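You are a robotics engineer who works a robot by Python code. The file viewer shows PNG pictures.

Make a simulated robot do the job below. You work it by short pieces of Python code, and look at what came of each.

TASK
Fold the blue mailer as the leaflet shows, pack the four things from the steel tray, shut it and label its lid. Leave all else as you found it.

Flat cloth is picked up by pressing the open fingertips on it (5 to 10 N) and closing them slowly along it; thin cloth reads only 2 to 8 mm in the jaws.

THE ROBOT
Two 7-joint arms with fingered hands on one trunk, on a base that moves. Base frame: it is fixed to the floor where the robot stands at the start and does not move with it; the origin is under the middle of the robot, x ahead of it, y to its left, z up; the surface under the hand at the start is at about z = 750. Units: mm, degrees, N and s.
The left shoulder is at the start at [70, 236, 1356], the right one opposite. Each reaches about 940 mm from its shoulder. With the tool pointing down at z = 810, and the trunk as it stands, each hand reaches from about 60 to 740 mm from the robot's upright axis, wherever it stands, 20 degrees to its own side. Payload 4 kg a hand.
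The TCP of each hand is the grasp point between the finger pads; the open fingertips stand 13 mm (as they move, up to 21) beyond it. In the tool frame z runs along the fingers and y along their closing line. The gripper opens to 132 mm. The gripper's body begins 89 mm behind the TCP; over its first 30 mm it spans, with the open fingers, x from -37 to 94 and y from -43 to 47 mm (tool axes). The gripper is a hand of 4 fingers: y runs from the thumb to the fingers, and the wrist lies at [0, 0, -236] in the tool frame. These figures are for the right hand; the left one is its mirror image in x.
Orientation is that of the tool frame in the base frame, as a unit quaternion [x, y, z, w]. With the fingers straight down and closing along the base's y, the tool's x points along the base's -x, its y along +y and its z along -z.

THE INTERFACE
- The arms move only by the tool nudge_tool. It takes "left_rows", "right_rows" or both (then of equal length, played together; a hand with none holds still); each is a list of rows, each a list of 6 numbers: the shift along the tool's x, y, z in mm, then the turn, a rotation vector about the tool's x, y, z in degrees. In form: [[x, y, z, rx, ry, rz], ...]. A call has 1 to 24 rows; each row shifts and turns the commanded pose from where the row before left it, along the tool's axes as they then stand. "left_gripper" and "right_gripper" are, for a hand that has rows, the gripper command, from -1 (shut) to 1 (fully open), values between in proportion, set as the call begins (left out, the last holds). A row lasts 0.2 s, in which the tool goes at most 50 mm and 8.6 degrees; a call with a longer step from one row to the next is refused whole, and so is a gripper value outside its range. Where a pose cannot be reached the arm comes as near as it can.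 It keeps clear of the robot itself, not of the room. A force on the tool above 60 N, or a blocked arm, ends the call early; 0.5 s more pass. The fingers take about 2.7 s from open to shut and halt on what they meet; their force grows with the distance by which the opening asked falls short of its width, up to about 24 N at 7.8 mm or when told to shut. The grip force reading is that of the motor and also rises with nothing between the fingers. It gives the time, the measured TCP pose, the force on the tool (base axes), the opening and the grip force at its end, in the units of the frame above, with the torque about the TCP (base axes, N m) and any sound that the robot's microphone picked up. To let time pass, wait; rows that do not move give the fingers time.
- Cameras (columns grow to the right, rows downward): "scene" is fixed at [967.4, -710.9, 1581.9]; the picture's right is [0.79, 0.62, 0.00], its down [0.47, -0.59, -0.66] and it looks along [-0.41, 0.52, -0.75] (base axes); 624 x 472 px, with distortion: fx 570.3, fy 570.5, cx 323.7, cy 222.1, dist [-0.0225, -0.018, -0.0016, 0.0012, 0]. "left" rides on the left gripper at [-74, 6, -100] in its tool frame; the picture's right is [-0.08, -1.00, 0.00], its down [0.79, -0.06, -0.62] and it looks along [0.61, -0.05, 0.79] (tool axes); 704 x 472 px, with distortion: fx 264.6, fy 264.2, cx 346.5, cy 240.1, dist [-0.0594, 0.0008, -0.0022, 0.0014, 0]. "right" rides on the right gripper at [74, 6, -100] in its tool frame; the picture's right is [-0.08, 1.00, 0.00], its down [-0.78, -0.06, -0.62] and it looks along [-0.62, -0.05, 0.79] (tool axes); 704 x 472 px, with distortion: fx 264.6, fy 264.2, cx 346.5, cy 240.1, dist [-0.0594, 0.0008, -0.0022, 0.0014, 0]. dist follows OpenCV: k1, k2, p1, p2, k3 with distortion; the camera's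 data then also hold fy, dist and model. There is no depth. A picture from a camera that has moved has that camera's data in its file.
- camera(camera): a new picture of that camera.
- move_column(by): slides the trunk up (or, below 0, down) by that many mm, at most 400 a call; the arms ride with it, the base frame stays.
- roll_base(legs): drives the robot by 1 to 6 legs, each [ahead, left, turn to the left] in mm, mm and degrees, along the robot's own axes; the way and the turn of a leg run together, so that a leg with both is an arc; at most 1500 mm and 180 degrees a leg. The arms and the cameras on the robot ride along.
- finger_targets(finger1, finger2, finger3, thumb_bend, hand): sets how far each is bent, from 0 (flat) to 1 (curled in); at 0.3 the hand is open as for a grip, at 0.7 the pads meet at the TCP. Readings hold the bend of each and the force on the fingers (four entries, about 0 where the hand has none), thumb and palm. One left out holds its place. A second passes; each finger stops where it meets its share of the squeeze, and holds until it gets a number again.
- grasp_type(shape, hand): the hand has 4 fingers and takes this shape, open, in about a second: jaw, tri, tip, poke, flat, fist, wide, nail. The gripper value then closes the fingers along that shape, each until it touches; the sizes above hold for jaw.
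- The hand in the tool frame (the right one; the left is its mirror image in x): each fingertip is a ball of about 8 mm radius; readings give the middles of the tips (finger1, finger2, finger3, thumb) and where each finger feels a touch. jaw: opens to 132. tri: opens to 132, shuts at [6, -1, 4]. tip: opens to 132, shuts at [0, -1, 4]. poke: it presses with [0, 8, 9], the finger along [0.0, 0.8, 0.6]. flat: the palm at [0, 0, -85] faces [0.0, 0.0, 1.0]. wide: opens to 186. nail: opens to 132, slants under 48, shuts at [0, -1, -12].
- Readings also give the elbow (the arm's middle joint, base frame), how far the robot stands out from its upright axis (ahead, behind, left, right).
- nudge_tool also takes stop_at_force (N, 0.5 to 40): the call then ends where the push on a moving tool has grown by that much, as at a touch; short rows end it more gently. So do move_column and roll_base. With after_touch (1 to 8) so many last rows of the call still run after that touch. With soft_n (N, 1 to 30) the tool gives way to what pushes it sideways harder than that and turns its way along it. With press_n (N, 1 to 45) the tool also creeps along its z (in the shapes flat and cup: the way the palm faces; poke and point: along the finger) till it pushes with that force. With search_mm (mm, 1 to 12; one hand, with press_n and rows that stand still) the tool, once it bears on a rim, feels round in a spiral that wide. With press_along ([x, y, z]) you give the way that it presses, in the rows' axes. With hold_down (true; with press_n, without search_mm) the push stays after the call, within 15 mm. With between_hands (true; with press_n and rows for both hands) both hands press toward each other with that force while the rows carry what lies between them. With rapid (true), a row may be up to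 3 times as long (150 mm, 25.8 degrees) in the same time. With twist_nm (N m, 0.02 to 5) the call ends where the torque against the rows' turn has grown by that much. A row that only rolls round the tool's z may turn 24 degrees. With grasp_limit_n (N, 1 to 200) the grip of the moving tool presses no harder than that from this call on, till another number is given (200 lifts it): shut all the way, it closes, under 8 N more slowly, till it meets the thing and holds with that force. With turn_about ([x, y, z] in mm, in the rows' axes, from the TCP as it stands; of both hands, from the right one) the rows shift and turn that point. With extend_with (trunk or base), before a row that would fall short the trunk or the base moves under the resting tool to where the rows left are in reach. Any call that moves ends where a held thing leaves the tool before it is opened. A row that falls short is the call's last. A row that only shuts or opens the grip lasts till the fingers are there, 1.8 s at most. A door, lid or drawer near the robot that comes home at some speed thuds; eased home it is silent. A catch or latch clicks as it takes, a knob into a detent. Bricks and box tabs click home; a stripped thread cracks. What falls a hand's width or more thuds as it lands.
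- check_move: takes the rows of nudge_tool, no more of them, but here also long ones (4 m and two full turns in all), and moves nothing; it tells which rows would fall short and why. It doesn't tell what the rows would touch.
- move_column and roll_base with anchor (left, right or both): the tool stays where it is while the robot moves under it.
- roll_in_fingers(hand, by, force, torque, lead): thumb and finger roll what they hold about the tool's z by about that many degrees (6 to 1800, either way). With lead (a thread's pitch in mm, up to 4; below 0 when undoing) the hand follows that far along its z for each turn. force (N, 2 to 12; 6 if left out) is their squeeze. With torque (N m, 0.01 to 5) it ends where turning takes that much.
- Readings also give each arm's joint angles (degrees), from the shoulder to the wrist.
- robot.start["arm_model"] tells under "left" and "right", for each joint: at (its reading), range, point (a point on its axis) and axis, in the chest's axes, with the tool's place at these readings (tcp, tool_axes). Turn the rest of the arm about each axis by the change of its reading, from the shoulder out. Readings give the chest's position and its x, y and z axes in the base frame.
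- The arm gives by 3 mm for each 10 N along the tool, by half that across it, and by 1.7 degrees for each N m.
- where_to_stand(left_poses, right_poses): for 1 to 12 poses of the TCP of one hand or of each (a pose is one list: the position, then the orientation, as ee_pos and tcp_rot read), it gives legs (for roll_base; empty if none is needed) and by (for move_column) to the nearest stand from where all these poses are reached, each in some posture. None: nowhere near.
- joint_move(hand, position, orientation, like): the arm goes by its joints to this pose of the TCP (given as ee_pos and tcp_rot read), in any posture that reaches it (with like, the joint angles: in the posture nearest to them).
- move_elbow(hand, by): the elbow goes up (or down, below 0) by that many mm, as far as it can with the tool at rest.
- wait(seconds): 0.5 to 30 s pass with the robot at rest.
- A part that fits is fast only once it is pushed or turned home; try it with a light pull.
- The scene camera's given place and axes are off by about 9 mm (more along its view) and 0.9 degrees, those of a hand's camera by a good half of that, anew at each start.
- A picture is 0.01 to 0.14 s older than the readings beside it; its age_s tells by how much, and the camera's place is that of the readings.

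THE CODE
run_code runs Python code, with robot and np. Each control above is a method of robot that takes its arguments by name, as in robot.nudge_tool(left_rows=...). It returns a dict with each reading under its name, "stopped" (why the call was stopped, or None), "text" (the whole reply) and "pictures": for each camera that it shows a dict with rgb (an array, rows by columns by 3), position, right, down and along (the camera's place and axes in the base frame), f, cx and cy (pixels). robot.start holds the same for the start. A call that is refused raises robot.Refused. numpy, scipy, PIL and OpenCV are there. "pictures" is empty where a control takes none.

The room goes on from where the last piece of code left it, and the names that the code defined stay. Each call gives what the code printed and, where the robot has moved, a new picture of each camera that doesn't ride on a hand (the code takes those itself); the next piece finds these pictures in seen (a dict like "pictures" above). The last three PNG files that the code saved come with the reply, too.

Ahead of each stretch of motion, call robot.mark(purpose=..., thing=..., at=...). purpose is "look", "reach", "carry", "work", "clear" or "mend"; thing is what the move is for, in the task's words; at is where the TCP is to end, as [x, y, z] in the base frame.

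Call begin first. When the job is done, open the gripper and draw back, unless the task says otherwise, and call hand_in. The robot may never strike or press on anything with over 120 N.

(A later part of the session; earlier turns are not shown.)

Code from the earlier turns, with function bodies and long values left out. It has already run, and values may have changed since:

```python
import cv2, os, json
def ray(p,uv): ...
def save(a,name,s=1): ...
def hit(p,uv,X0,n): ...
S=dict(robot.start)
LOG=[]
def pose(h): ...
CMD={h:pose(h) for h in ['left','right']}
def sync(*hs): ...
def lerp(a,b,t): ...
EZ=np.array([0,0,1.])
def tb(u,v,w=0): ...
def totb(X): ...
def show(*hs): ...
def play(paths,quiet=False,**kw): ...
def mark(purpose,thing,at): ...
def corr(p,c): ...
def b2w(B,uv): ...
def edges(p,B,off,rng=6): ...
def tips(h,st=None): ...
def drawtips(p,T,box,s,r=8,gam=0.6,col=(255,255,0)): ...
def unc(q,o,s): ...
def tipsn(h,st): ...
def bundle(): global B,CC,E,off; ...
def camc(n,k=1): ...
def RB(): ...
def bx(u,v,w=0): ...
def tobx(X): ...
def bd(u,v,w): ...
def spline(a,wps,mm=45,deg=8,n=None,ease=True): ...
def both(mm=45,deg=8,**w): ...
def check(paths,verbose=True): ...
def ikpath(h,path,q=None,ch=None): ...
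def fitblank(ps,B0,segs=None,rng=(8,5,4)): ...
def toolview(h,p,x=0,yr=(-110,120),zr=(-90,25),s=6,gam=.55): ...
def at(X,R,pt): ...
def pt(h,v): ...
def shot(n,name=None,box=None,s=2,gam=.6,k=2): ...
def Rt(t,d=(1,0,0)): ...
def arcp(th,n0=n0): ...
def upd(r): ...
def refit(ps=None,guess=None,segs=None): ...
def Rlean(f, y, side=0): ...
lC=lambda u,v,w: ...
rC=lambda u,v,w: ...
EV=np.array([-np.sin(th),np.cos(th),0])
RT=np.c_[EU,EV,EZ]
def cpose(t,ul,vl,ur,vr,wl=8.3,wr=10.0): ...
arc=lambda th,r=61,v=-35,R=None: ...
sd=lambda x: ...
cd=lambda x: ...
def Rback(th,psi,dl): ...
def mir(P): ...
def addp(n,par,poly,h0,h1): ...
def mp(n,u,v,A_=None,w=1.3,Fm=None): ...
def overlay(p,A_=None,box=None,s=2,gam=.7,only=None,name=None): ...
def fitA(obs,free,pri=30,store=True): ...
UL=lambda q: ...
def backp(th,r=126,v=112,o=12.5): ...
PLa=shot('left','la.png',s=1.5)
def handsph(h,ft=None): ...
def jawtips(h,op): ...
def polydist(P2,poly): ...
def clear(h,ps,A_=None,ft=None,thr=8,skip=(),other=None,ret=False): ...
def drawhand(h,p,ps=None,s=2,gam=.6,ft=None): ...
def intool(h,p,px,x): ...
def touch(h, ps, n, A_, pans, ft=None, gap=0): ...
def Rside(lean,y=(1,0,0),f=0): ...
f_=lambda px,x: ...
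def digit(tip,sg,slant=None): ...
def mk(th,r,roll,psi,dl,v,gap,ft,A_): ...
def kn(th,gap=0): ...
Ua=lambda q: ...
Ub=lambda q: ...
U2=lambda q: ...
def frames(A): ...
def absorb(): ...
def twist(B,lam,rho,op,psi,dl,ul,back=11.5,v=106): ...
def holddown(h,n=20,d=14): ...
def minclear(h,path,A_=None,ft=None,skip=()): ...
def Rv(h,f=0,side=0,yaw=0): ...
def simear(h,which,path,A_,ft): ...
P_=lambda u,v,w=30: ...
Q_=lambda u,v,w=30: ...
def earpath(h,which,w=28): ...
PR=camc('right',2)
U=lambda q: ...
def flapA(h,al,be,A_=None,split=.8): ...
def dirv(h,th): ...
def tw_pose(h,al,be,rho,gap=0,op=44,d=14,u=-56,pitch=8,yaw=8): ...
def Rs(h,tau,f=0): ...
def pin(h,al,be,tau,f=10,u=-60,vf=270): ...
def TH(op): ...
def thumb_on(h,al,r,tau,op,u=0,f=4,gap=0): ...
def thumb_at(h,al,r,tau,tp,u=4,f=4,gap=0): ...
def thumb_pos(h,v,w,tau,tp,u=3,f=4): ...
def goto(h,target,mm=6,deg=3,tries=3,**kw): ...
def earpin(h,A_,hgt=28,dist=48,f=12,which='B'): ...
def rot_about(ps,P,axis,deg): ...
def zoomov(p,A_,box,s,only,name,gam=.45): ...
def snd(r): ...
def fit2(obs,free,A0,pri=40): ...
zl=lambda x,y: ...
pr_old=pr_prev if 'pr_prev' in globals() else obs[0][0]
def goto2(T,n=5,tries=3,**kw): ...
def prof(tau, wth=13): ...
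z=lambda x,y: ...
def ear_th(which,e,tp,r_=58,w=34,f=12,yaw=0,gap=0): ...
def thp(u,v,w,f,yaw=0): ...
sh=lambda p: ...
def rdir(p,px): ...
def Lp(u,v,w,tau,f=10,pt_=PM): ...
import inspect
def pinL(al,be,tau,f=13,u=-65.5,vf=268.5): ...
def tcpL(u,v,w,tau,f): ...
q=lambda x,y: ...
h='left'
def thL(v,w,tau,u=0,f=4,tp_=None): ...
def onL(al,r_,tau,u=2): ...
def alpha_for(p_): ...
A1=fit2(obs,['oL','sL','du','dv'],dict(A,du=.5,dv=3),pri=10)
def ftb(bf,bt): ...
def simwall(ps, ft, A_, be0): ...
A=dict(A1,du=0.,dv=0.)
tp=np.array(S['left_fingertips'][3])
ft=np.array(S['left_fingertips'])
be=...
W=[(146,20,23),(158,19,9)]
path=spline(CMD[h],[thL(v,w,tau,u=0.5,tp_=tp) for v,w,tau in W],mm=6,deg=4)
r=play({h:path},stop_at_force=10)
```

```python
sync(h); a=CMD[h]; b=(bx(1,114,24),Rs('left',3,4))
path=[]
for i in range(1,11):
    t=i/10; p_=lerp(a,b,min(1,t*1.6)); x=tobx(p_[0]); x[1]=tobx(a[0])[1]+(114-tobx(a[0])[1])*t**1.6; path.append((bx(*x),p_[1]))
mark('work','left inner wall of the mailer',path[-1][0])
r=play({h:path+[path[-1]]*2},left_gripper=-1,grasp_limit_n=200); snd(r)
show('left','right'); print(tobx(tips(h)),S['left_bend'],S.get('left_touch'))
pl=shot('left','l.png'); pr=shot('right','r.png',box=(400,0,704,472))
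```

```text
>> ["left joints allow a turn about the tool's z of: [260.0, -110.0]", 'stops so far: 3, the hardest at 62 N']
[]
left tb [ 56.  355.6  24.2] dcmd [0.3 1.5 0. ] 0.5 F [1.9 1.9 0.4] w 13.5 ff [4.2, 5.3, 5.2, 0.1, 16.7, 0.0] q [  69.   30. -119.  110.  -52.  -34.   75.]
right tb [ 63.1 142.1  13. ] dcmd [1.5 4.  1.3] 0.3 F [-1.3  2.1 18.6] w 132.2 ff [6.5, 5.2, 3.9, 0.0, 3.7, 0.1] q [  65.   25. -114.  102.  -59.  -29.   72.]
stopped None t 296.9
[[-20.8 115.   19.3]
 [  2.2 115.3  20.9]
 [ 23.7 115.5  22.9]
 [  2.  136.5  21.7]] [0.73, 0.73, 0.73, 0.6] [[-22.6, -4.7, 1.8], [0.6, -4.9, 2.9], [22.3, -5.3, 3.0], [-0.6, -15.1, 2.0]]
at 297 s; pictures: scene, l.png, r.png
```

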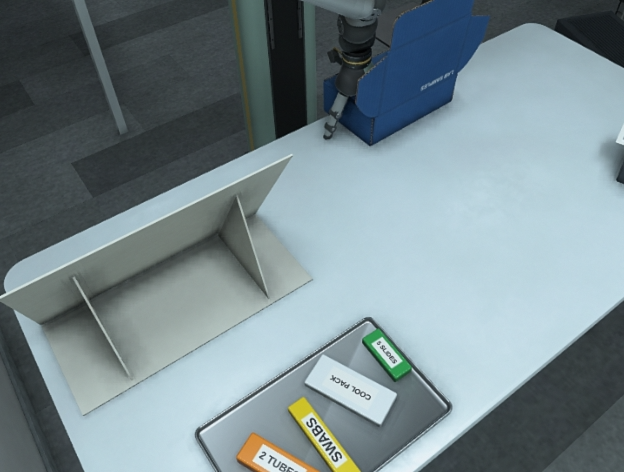

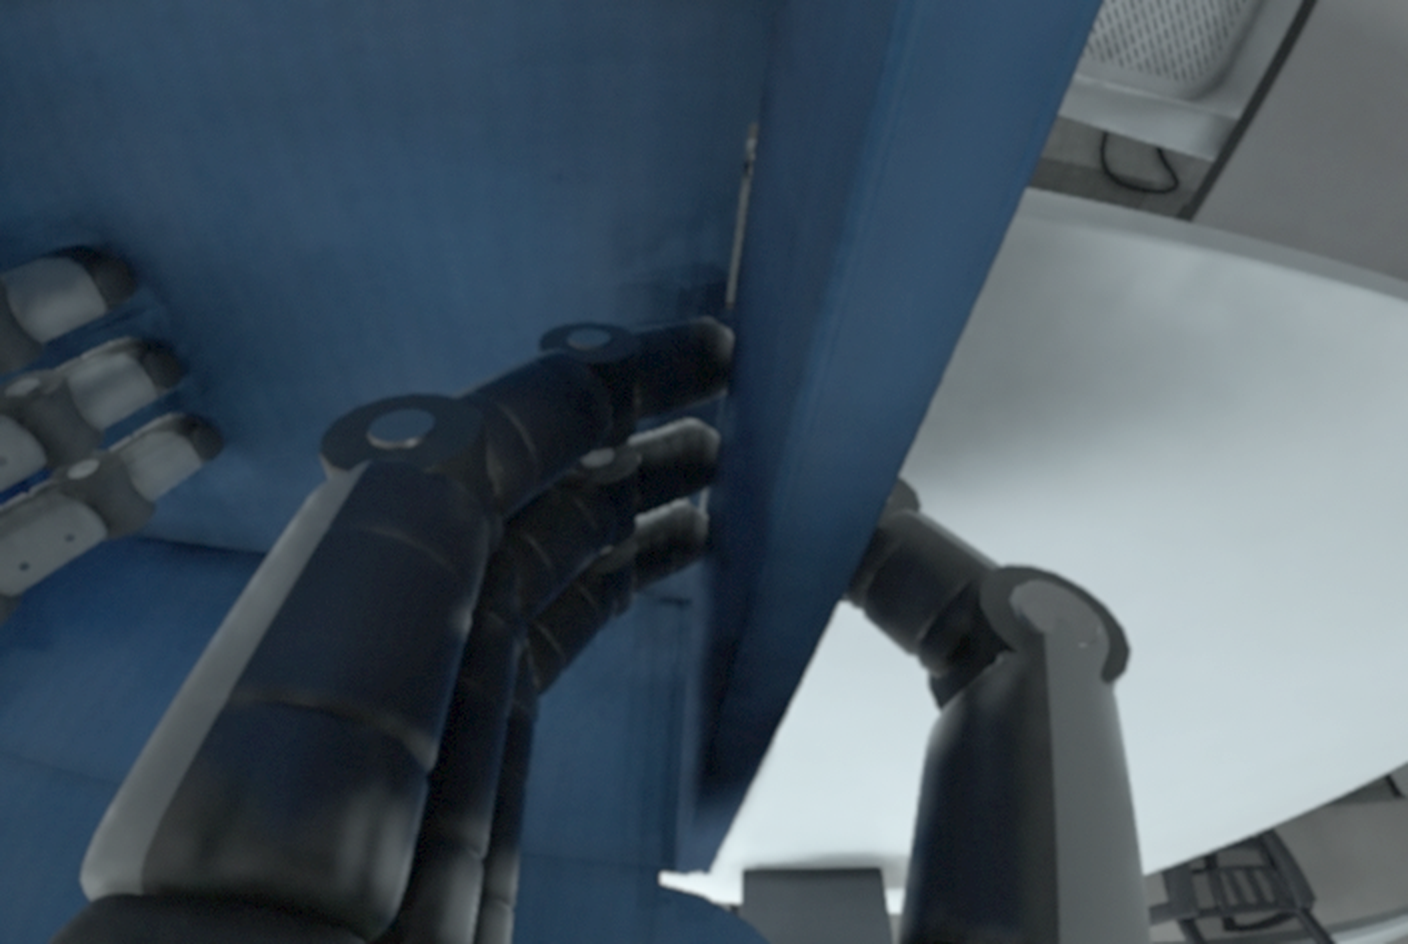

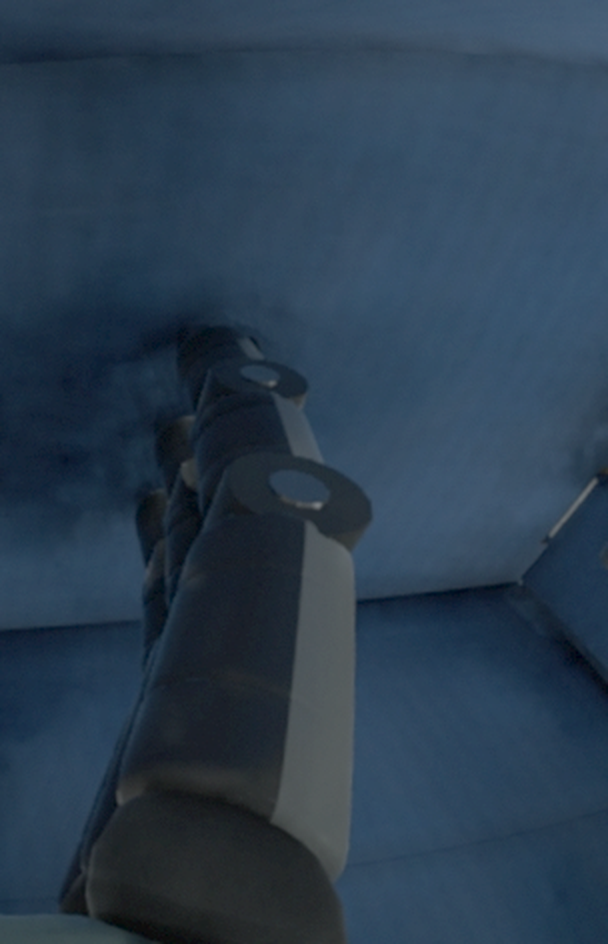

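```python
sync(h); ft=np.array(S['left_fingertips']); f2=ft[1]
b=at(bx(2,116.5,21),Rs('left',29,4),f2)
print(tobx(b[0]+b[1]@ft[3]))
path=[at(bx(2,115.3+1.2*t,21),lerp(CMD[h],b,t)[1],f2) for t in np.linspace(0,1,7)[1:]]
mark('work','left inner wall of the mailer: its top down',b[0])
r=play({h:path},stop_at_force=25); snd(r)
show('left','right'); print(tobx(tips(h)),S['left_bend'],S.get('left_touch'))
if 'heard' not in r['text'] and not r['stopped']:
    a=CMD[h]
    r=play({h:[(a[0]-[0,0,1.5*i],a[1]) for i in range(1,7)]},stop_at_force=24); snd(r)
    show('left','right'); print(tobx(tips(h)),S['left_bend'],S.get('left_touch'))
pl=shot('left','l.png'); pr=shot('right','r.png',box=(400,0,704,472))
```

```text
[  1.9 135.9  12.3]
>> ["left joints allow a turn about the tool's z of: [220.0, -140.0]", 'stops so far: 3, the hardest at 62 N']
[]
left tb [ 54.  358.7  26.6] dcmd [-1.8  0.5  2.7] 0.4 F [-1.   4.5  7.6] w 10.8 ff [8.2, 6.4, 7.7, 0.1, 27.1, 0.0] q [  64.   51. -122.  111.  -17.  -16.   42.]
right tb [ 63.2 141.9  12.8] dcmd [1.5 3.8 1.1] 0.3 F [-1.5  0.9 19.1] w 131.0 ff [4.5, 3.7, 7.9, 0.1, 3.2, 0.0] q [  65.   25. -114.  102.  -59.  -29.   72.]
stopped None t 298.6
[[-23.4 114.7  21.8]
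 [  0.1 114.9  22.9]
 [ 23.  115.   24.4]
 [ -0.7 135.5  16.8]] [0.73, 0.72, 0.72, 0.61] [[-23.1, -2.6, 1.6], [-0.3, -2.8, 3.2], [23.0, -2.6, 2.5], [-0.4, -14.0, 3.0]]
>> ["left joints allow a turn about the tool's z of: [220.0, -140.0]", 'heard: click, click', 'stops so far: 3, the hardest at 62 N']
['heard: click, click']
left tb [ 55.2 359.2  24.4] dcmd [-0.6  1.   9.5] 0.3 F [-4.8  9.2 25.9] w 11.7 ff [8.0, 10.1, 9.1, 0.0, 32.7, 0.0] q [  64.   51. -122.  110.  -17.  -15.   42.]
right tb [ 63.1 142.3  13.1] dcmd [1.4 4.2 1.4] 0.4 F [-0.2  1.  20.2] w 131.7 ff [5.3, 3.7, 6.8, 0.1, 4.1, 0.0] q [  65.   25. -114.  102.  -59.  -29.   72.]
stopped None t 300.1
[[-22.2 115.3  19.6]
 [  1.3 115.4  20.7]
 [ 24.5 114.8  23. ]
 [ -0.  134.9  16.2]] [0.72, 0.72, 0.72, 0.61] [[-22.6, -3.1, 0.7], [0.3, -3.3, 2.3], [23.8, -1.7, 2.8], [-0.3, -13.1, 1.3]]
at 300 s; pictures: scene, l.png, r.png
```

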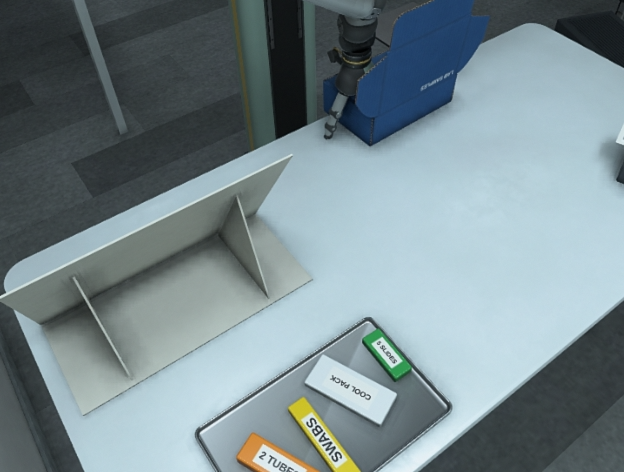

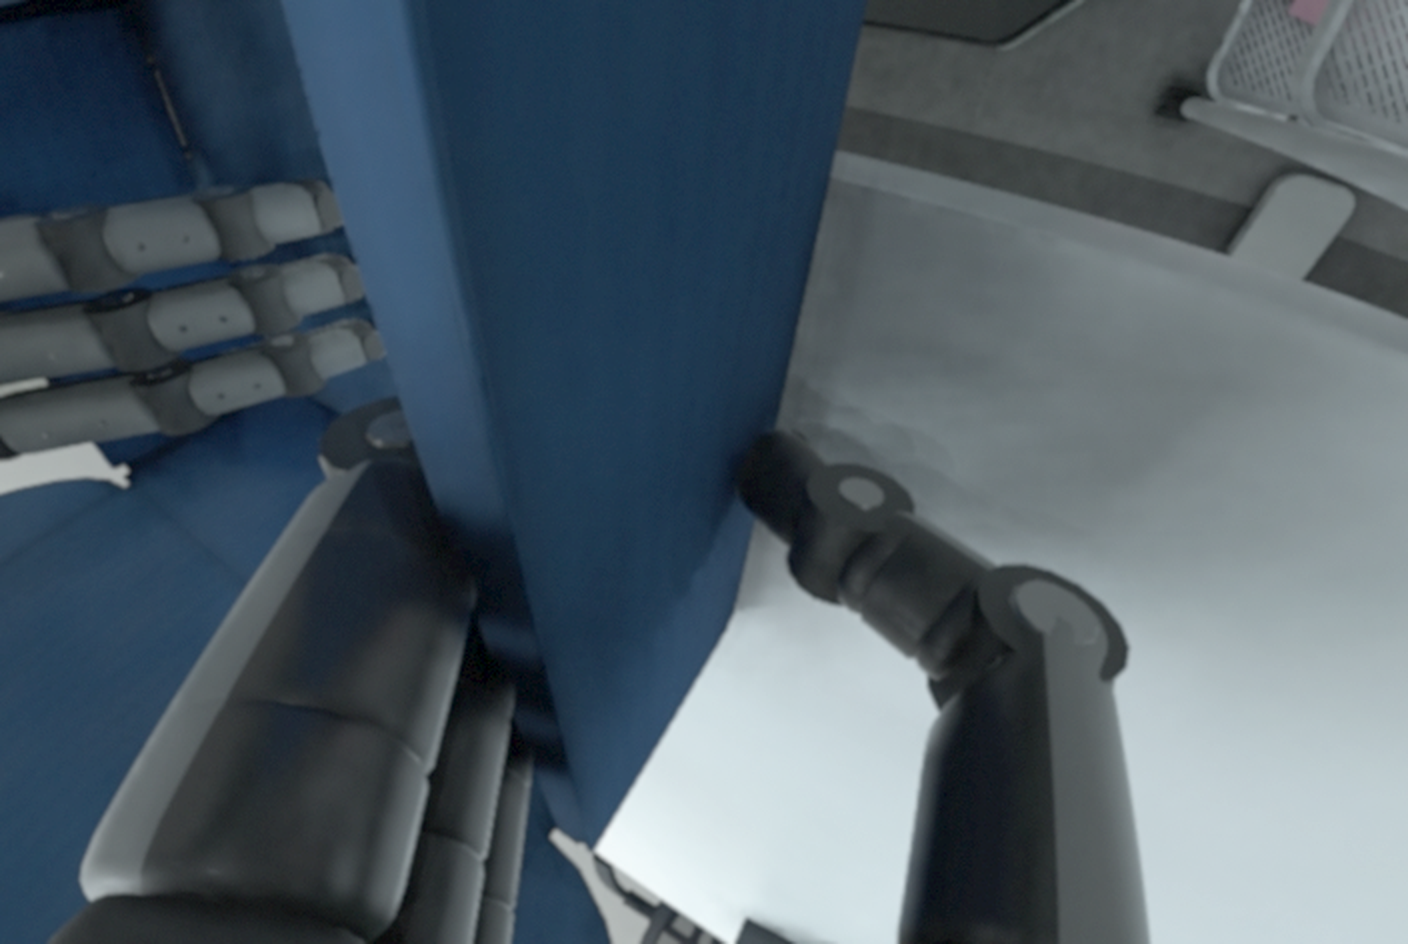

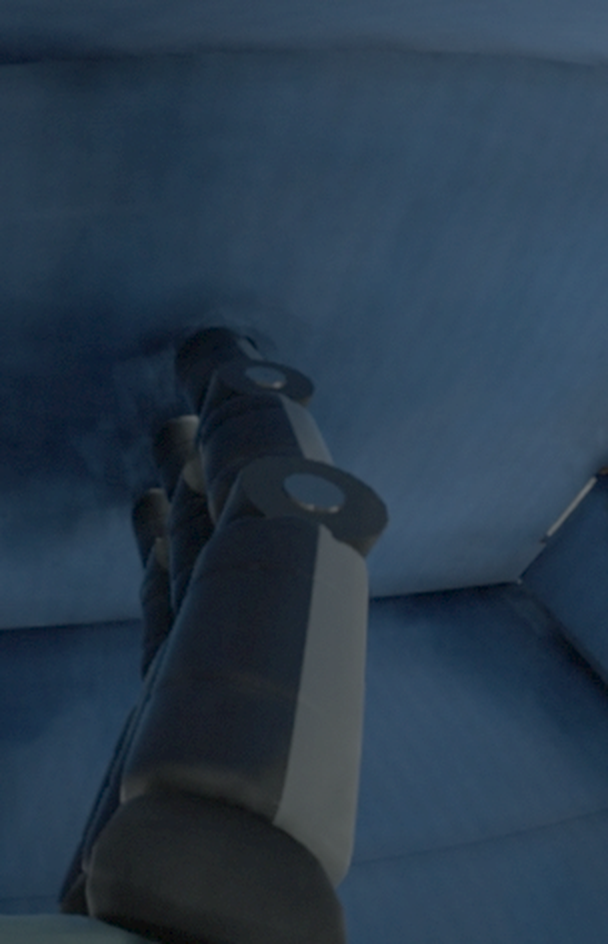

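```python
print(robot.start['text'])
print(LOG[-1]['text'])
print(robot.start['arm_model'])
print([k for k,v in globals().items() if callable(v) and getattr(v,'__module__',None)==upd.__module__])
```

```text
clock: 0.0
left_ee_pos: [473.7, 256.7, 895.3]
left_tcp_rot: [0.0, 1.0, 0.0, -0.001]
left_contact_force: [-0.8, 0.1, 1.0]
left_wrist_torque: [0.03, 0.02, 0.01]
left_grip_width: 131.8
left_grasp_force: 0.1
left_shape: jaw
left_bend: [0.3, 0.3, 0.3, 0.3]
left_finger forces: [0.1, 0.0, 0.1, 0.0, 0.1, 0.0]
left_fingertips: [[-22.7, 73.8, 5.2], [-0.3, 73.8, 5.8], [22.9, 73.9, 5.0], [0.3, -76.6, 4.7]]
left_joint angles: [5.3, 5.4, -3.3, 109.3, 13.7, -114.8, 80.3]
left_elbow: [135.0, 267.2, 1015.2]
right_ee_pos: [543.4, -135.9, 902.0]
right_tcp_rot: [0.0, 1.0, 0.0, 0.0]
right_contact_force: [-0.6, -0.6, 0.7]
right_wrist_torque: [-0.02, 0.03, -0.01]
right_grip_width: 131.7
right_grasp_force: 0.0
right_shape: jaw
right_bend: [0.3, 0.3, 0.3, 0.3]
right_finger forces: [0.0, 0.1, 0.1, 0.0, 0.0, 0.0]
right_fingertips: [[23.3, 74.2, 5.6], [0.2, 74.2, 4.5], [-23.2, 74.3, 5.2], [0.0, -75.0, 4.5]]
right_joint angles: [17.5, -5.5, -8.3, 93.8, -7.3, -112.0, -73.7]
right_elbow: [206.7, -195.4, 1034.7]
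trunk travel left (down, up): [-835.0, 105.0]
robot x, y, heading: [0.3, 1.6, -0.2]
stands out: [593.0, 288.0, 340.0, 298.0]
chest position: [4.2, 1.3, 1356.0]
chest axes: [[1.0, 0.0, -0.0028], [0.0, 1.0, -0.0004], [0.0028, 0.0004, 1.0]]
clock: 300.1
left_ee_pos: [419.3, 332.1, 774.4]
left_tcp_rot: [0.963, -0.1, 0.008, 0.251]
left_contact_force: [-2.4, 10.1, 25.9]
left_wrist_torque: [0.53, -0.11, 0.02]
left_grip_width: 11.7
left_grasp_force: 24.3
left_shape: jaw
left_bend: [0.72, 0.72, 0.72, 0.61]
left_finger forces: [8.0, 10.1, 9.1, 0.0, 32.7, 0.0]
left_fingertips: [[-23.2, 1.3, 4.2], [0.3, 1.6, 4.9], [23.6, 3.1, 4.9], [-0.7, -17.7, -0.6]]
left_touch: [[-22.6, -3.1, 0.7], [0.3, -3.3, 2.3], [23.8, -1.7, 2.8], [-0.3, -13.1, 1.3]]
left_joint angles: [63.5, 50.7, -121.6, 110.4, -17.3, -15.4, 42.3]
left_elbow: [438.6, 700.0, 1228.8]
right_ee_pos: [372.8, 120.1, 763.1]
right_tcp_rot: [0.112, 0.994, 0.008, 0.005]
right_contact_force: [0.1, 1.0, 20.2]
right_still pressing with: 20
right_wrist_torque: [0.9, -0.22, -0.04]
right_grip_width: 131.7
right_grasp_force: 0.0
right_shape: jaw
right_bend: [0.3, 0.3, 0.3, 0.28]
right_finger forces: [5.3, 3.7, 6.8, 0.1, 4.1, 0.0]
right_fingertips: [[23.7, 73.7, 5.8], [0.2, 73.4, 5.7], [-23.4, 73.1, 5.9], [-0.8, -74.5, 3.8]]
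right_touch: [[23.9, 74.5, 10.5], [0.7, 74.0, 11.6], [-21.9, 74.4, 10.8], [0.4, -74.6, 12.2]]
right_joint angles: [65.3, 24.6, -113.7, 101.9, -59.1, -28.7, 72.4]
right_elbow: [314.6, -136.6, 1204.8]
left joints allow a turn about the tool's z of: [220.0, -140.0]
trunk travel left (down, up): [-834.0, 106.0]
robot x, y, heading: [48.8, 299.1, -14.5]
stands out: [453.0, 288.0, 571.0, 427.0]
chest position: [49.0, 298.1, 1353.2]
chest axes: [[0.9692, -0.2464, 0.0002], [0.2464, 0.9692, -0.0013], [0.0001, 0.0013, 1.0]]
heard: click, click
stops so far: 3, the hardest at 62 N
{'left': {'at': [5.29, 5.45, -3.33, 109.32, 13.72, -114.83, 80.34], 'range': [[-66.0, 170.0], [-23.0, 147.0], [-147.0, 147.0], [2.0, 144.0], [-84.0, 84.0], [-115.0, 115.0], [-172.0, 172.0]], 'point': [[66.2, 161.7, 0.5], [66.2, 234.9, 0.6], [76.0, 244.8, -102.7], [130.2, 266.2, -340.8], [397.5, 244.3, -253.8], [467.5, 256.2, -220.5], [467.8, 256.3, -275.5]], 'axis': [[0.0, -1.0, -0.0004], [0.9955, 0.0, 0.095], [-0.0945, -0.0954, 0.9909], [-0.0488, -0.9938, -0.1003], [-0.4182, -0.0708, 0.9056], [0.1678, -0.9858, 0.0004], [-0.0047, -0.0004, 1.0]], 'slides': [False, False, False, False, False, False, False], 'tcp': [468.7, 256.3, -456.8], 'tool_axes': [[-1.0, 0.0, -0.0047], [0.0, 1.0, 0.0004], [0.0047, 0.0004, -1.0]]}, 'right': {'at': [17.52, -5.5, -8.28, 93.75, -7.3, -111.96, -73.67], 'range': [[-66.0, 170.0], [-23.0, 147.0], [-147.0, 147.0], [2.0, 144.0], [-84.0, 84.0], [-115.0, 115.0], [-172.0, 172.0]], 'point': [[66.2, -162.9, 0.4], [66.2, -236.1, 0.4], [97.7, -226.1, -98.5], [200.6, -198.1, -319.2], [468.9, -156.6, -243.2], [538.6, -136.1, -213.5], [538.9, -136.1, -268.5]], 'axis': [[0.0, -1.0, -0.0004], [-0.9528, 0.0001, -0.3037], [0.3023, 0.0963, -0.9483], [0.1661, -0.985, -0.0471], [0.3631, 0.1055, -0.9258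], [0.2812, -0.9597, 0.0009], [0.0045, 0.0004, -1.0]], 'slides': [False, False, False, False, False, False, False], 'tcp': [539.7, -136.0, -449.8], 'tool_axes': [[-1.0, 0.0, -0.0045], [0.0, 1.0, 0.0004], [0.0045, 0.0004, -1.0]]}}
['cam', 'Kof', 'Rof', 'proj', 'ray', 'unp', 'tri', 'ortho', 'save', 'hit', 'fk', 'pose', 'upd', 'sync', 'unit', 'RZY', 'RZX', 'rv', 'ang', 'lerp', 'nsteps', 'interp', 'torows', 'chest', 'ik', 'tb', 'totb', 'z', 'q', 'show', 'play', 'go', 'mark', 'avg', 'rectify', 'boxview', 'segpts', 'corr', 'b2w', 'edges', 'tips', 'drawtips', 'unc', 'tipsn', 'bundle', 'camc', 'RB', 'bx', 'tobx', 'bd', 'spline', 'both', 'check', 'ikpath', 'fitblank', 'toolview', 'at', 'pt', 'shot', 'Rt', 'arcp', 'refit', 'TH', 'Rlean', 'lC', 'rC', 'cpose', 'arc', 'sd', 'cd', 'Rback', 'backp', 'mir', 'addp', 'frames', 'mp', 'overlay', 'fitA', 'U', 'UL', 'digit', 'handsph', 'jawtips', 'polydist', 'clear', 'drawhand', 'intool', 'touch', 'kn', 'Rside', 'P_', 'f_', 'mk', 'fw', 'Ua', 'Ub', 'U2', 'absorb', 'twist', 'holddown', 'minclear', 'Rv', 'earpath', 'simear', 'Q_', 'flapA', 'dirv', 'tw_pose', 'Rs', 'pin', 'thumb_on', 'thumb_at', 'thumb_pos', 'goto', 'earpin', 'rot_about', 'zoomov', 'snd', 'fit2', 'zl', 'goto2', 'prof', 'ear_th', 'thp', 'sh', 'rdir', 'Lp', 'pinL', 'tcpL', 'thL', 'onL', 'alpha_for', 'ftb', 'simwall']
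at 300 s; pictures: none, as the robot has not moved
```

```python
psc=camc('scene',6)
save(psc['rgb'][300:472,180:470],'s.png',5)
save(psc['rgb'],'s2.png',2)
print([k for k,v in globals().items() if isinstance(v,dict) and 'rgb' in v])
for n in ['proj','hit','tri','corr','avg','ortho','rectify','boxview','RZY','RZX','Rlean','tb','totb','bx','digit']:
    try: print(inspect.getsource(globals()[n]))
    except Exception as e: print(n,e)
```

```text
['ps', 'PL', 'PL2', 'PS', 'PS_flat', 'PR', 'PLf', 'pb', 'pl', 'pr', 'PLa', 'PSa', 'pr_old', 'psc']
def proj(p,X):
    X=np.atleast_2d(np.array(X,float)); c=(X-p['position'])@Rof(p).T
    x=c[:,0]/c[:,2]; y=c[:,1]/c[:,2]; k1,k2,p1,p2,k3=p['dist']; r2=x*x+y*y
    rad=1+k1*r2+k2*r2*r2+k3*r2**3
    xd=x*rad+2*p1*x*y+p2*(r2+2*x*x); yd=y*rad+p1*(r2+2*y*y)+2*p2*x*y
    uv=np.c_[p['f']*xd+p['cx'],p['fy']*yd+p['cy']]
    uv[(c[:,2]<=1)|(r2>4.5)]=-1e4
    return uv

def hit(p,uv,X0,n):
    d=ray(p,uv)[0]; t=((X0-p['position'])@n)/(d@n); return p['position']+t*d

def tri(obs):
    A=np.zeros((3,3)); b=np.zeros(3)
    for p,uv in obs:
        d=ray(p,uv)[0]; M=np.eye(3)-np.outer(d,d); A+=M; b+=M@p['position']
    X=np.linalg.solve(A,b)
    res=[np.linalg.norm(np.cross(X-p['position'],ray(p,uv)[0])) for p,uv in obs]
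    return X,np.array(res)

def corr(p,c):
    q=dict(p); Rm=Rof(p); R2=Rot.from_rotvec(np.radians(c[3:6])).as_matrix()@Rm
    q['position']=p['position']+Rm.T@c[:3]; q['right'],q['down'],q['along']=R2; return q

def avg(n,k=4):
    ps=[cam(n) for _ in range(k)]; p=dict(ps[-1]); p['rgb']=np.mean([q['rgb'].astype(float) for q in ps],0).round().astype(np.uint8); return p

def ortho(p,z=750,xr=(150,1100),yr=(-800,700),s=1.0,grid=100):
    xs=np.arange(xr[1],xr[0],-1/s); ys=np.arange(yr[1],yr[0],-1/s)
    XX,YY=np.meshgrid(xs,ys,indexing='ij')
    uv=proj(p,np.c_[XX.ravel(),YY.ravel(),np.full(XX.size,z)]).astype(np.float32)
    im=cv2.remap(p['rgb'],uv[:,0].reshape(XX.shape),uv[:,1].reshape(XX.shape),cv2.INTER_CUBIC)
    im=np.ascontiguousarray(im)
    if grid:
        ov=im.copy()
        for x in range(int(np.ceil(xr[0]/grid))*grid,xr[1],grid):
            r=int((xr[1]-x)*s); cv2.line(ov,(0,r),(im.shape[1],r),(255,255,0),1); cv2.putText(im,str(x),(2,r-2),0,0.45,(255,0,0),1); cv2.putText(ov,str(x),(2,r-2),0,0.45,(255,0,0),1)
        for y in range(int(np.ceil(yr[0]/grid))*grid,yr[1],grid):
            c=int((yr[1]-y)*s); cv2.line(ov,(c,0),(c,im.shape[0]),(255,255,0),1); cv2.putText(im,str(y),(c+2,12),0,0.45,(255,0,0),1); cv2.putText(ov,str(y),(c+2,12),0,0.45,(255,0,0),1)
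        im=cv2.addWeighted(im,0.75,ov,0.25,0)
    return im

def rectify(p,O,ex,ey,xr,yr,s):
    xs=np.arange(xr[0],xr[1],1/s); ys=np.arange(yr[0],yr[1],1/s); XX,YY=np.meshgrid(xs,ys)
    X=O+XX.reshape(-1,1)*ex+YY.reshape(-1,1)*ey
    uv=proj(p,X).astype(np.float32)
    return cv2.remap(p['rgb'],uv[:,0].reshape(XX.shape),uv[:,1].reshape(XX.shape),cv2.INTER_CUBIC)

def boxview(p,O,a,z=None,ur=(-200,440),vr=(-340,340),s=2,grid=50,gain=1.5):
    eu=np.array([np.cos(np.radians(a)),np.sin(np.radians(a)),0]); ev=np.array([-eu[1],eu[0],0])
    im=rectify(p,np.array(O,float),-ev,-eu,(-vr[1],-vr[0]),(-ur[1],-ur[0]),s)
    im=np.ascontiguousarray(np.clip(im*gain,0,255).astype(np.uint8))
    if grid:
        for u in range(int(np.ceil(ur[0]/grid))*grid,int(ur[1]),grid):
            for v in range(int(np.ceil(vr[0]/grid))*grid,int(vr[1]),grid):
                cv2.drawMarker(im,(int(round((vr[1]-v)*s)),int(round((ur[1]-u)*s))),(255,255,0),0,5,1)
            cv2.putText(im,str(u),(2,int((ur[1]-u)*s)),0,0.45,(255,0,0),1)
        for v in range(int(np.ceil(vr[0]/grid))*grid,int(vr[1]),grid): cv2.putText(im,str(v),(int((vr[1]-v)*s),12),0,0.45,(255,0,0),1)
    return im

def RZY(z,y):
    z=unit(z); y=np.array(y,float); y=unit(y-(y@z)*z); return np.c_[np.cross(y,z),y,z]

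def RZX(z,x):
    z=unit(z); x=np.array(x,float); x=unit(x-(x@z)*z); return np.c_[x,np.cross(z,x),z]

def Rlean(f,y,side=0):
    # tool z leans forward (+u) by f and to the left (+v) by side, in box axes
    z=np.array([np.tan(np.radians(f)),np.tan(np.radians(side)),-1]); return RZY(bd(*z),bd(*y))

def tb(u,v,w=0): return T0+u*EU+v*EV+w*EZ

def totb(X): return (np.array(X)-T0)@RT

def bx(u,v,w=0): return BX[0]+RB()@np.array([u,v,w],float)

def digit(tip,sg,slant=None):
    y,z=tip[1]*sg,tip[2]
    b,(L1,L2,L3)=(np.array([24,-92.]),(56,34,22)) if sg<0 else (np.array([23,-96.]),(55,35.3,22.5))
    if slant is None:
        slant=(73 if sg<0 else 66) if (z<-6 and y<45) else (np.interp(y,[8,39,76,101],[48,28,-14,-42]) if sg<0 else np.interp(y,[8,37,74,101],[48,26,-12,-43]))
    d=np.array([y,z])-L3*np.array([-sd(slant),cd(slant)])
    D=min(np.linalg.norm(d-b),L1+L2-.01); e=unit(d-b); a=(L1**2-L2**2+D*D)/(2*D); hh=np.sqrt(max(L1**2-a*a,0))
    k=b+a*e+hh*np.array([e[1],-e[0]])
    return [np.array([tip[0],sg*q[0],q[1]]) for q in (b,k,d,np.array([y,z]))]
at 300 s; pictures: s.png, s2.png
```

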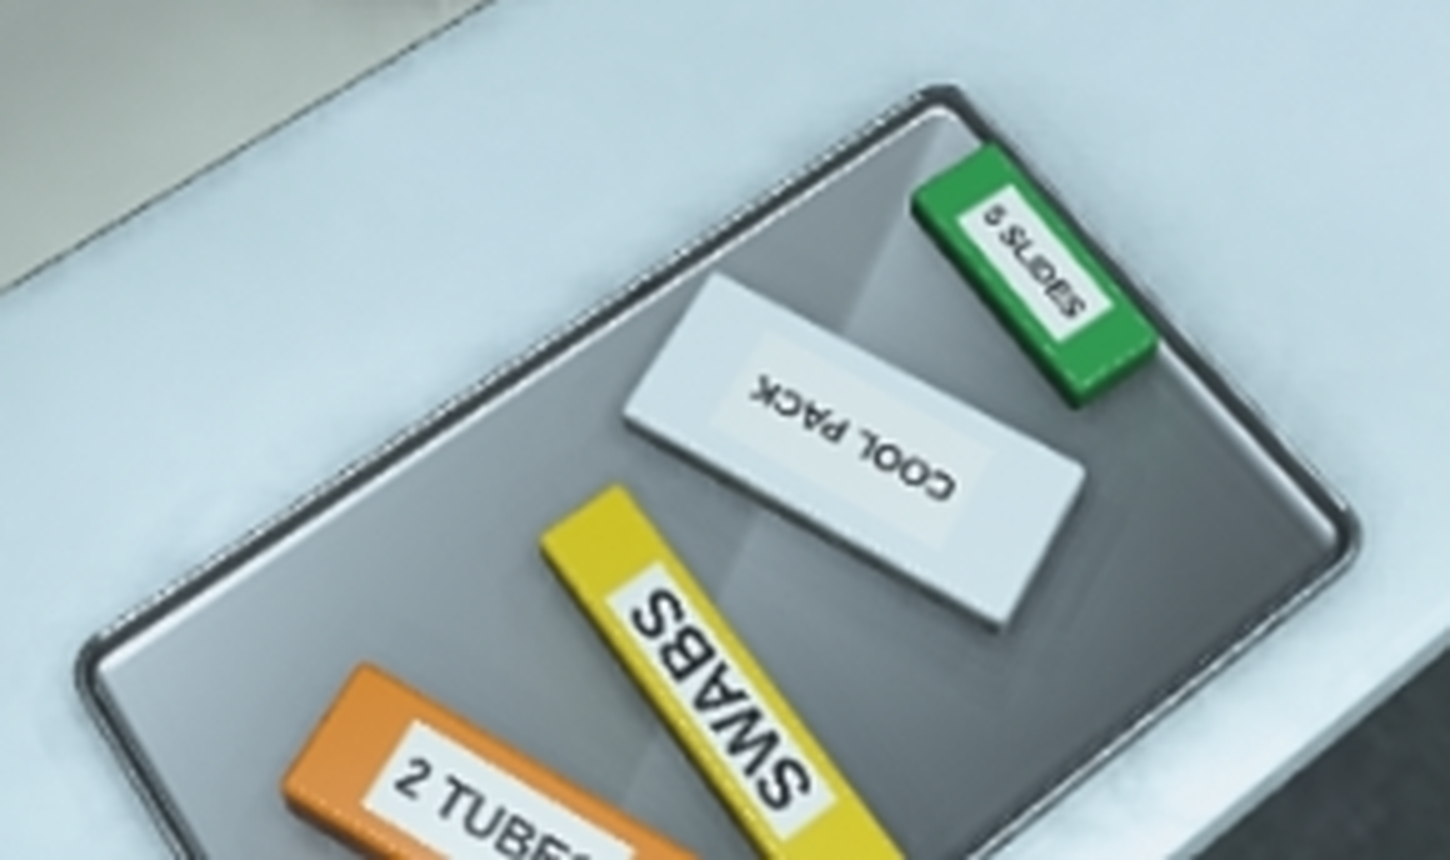

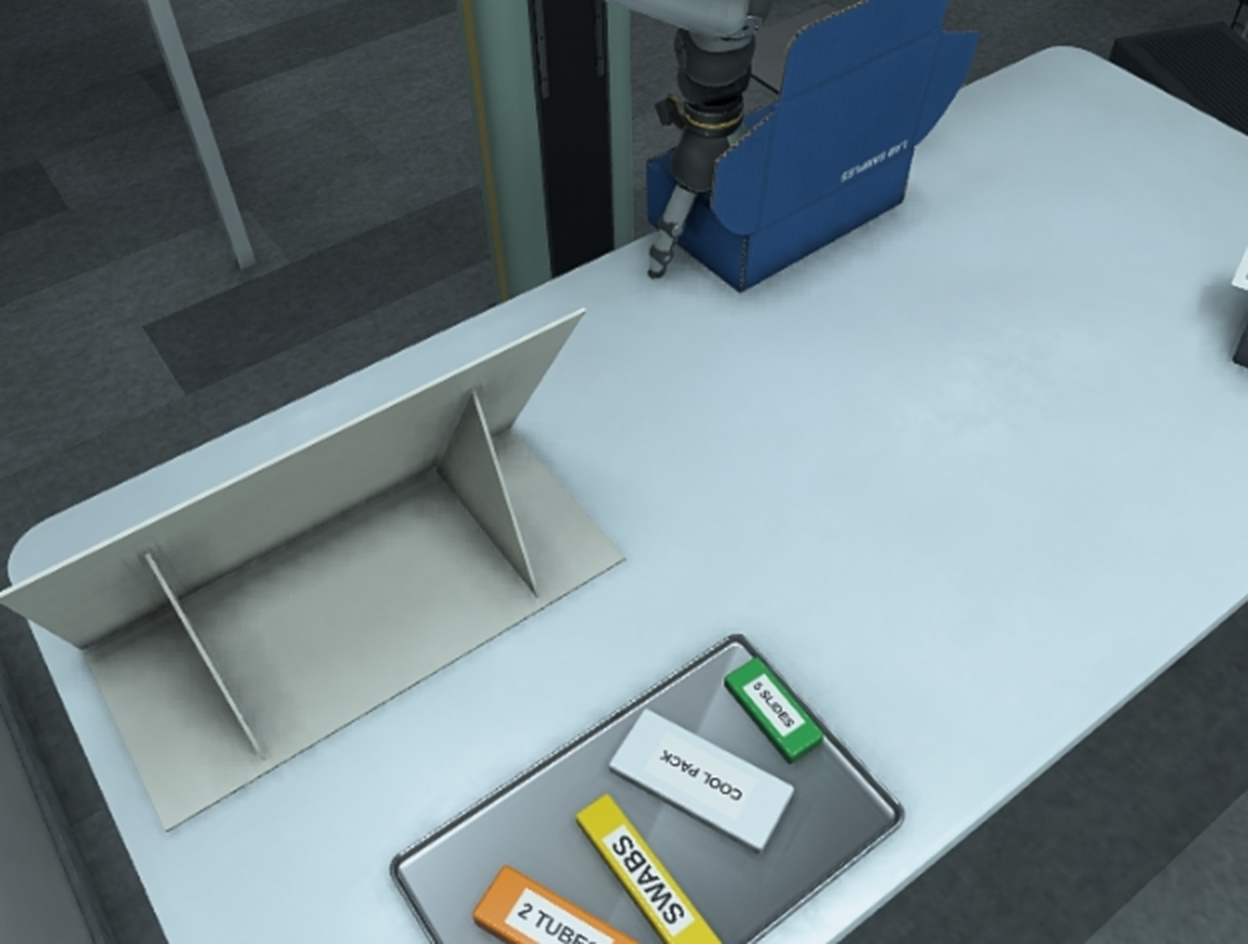

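```python
names=['PL','PL2','PR','PLf','pb','PLa','pr_old','pl']
ims=[]
for n in names:
    p=globals()[n]; print(n,p['rgb'].shape,totb(p['position']).round(0),(RT.T@p['along']).round(2))
    a=((p['rgb']/255.)**.6*255).astype(np.uint8); a=cv2.resize(a,(704,472)); cv2.putText(a,n,(5,20),0,.7,(255,0,0),2); ims.append(a)
save(np.vstack([np.hstack(ims[0:2]),np.hstack(ims[2:4])]),'a.png'); save(np.vstack([np.hstack(ims[4:6]),np.hstack(ims[6:8])]),'b.png')
for n in ['left','right']:
    p=robot.start['pictures'].get(n); print(n,p is not None)
for px in [(545,150),(605,150),(500,200),(625,150)]:
    print(px,totb(hit(psc,q(*px),tb(0,235,0),EV)).round(0))
```

```text
PL (472, 704, 3) [ -15. -274.  290.] [ 0.8 -0.5 -0.3]
PL2 (472, 704, 3) [ -14. -273.  291.] [ 0.8 -0.5 -0.3]
PR (472, 704, 3) [-30. -11. 138.] [ 0.6 -0.1 -0.8]
PLf (472, 704, 3) [-16. 375. 105.] [ 0.6  0.  -0.8]
pb (472, 704, 3) [ 66. 507. 183.] [ 0.6  0.  -0.8]
PLa (472, 704, 3) [ 64. 464.  95.] [-0.1 -1.   0.2]
pr_old (472, 704, 3) [-45. 148. 128.] [ 0.7 -0.1 -0.7]
pl (472, 704, 3) [-19. 397. 102.] [ 0.7 -0.3 -0.7]
left True
right True
(545, 150) [-446.  235. -189.]
(605, 150) [-282.  235.  -99.]
(500, 200) [-615.  235. -382.]
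(625, 150) [-234.  235.  -72.]
at 300 s; pictures: a.png, b.png
```

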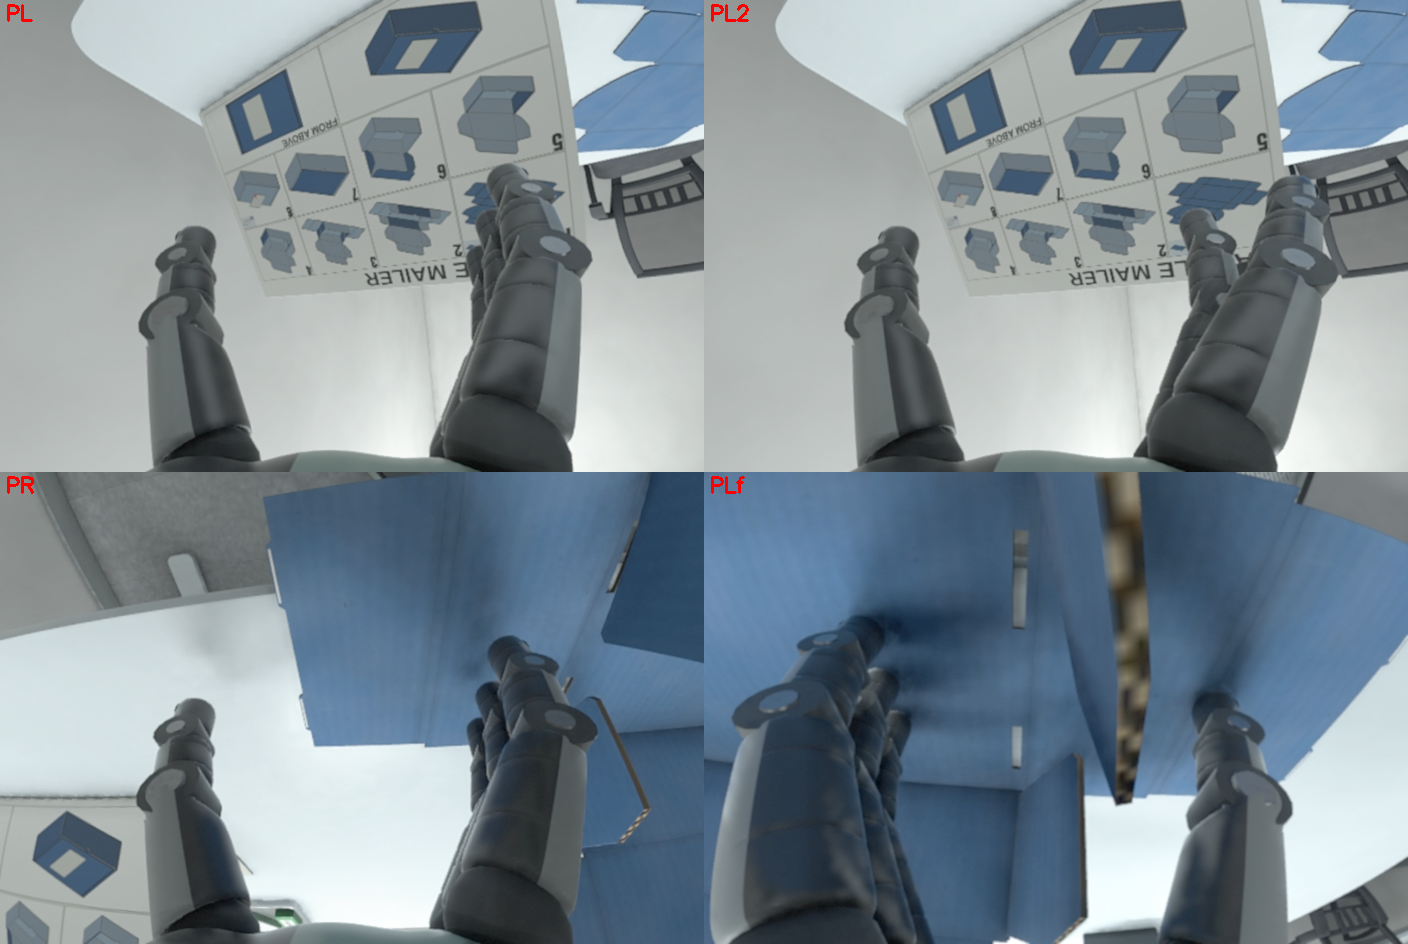

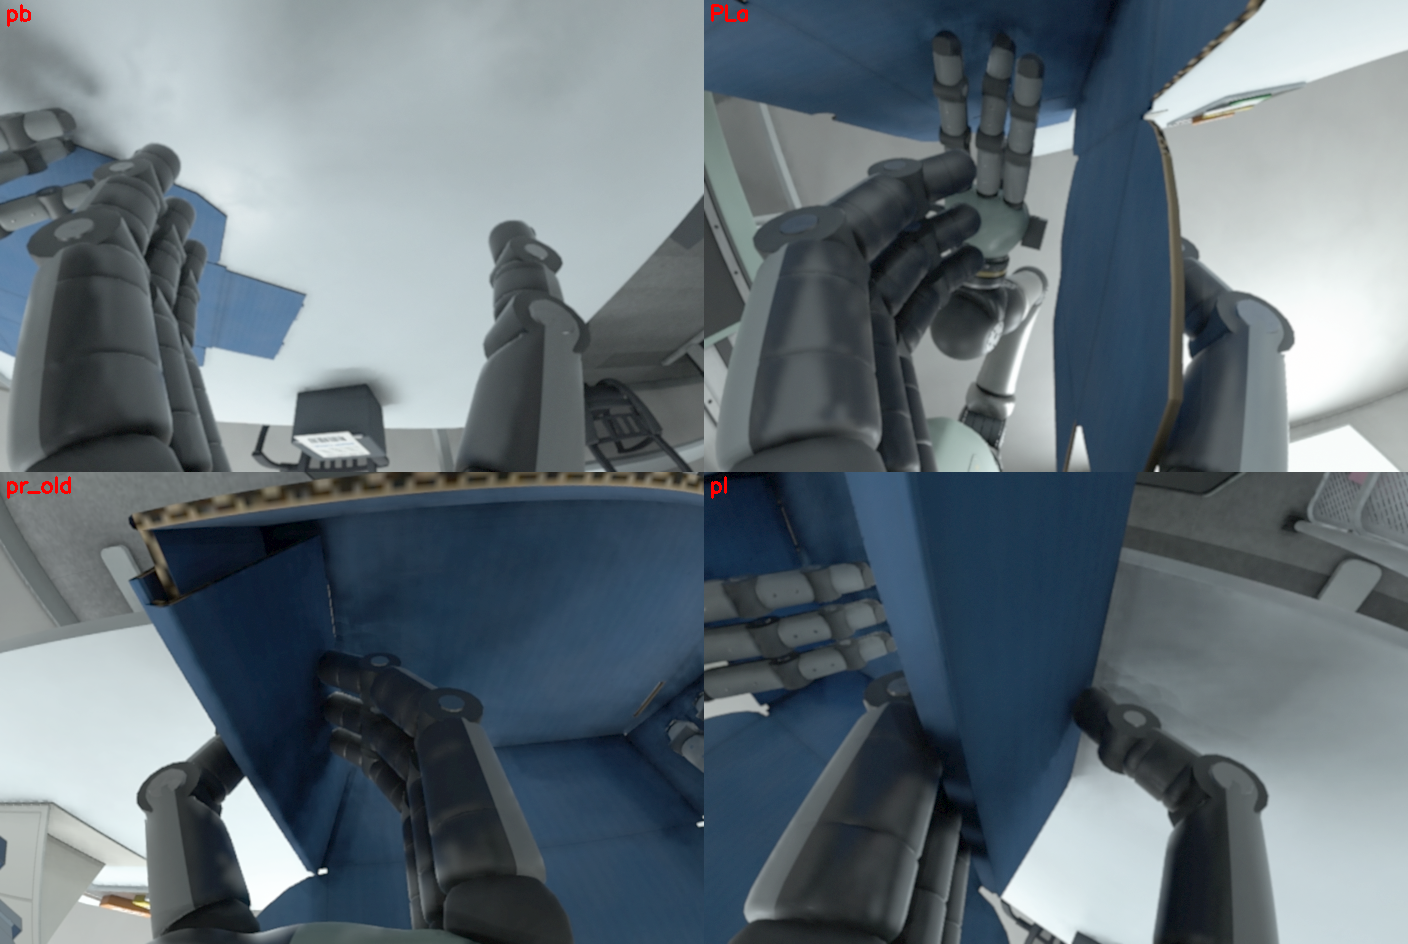

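```python
def onz(p,px,z): return totb(hit(p,px,np.array([0,0,z]),EZ)).round(0)
print('right foot',onz(PR,(180,86),35),onz(pr_old,(113,78),35),onz(PR,(192,118),35))
print('wall',onz(PR,(112,130),0),onz(PR,(52,8),0),onz(pr_old,(78,150),0))
print('left foot',onz(pl,(656,92),35),onz(pl,(640,130),35))
print('cart wheel',onz(pl,(590,52),30))
for z in (100,200,300): print('base',z,onz(pl,(505,21),z),onz(pl,(540,0),z),onz(pl,(440,12),z))
# column: bundle its edges from scene + PLa
a=PLa['rgb']; save(((a[:,:200]/255.)**.6*255).astype(np.uint8),'a.png',2)
for px in [(533,20),(553,270),(605,20),(612,245),(472,20),(507,295),(630,20),(633,235)]:
    d=RT.T@ray(psc,q(*px))[0]; c=totb(psc['position'])
    print(px,[(u,(c+d*(u-c[0])/d[0]).round(0)[1:].tolist()) for u in (-450,-400,-350,-300)])
p0=robot.start['pictures']
save(np.hstack([p0['left']['rgb'],p0['right']['rgb']]),'b.png'); save(p0['scene']['rgb'],'c.png',2)
```

```text
right foot [  21. -507. -715.] [  20. -499. -715.] [ 111. -510. -715.]
wall [ 111. -830. -750.] [-242. -824. -750.] [ 207. -806. -750.]
left foot [  21.  687. -715.] [  98.  706. -715.]
cart wheel [ -16.  532. -720.]
base 100 [ -36.  346. -650.] [ -79.  395. -650.] [ -32.  208. -650.]
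base 200 [ -34.  353. -550.] [ -71.  395. -550.] [ -30.  233. -550.]
base 300 [ -31.  359. -450.] [ -63.  395. -450.] [ -29.  258. -450.]
(533, 20) [(-450, [236.0, 21.0]), (-400, [207.0, 52.0]), (-350, [178.0, 83.0]), (-300, [149.0, 114.0])]
(553, 270) [(-450, [232.0, -426.0]), (-400, [204.0, -377.0]), (-350, [175.0, -329.0]), (-300, [146.0, -280.0])]
(605, 20) [(-450, [356.0, -19.0]), (-400, [322.0, 14.0]), (-350, [289.0, 46.0]), (-300, [255.0, 79.0])]
(612, 245) [(-450, [353.0, -432.0]), (-400, [320.0, -383.0]), (-350, [286.0, -334.0]), (-300, [253.0, -285.0])]
(472, 20) [(-450, [143.0, 52.0]), (-400, [117.0, 82.0]), (-350, [92.0, 112.0]), (-300, [67.0, 142.0])]
(507, 295) [(-450, [141.0, -433.0]), (-400, [116.0, -384.0]), (-350, [90.0, -335.0]), (-300, [65.0, -286.0])]
(630, 20) [(-450, [400.0, -34.0]), (-400, [365.0, -0.0]), (-350, [330.0, 33.0]), (-300, [294.0, 66.0])]
(633, 235) [(-450, [398.0, -432.0]), (-400, [363.0, -383.0]), (-350, [327.0, -334.0]), (-300, [292.0, -285.0])]
at 300 s; pictures: a.png, b.png, c.png
```

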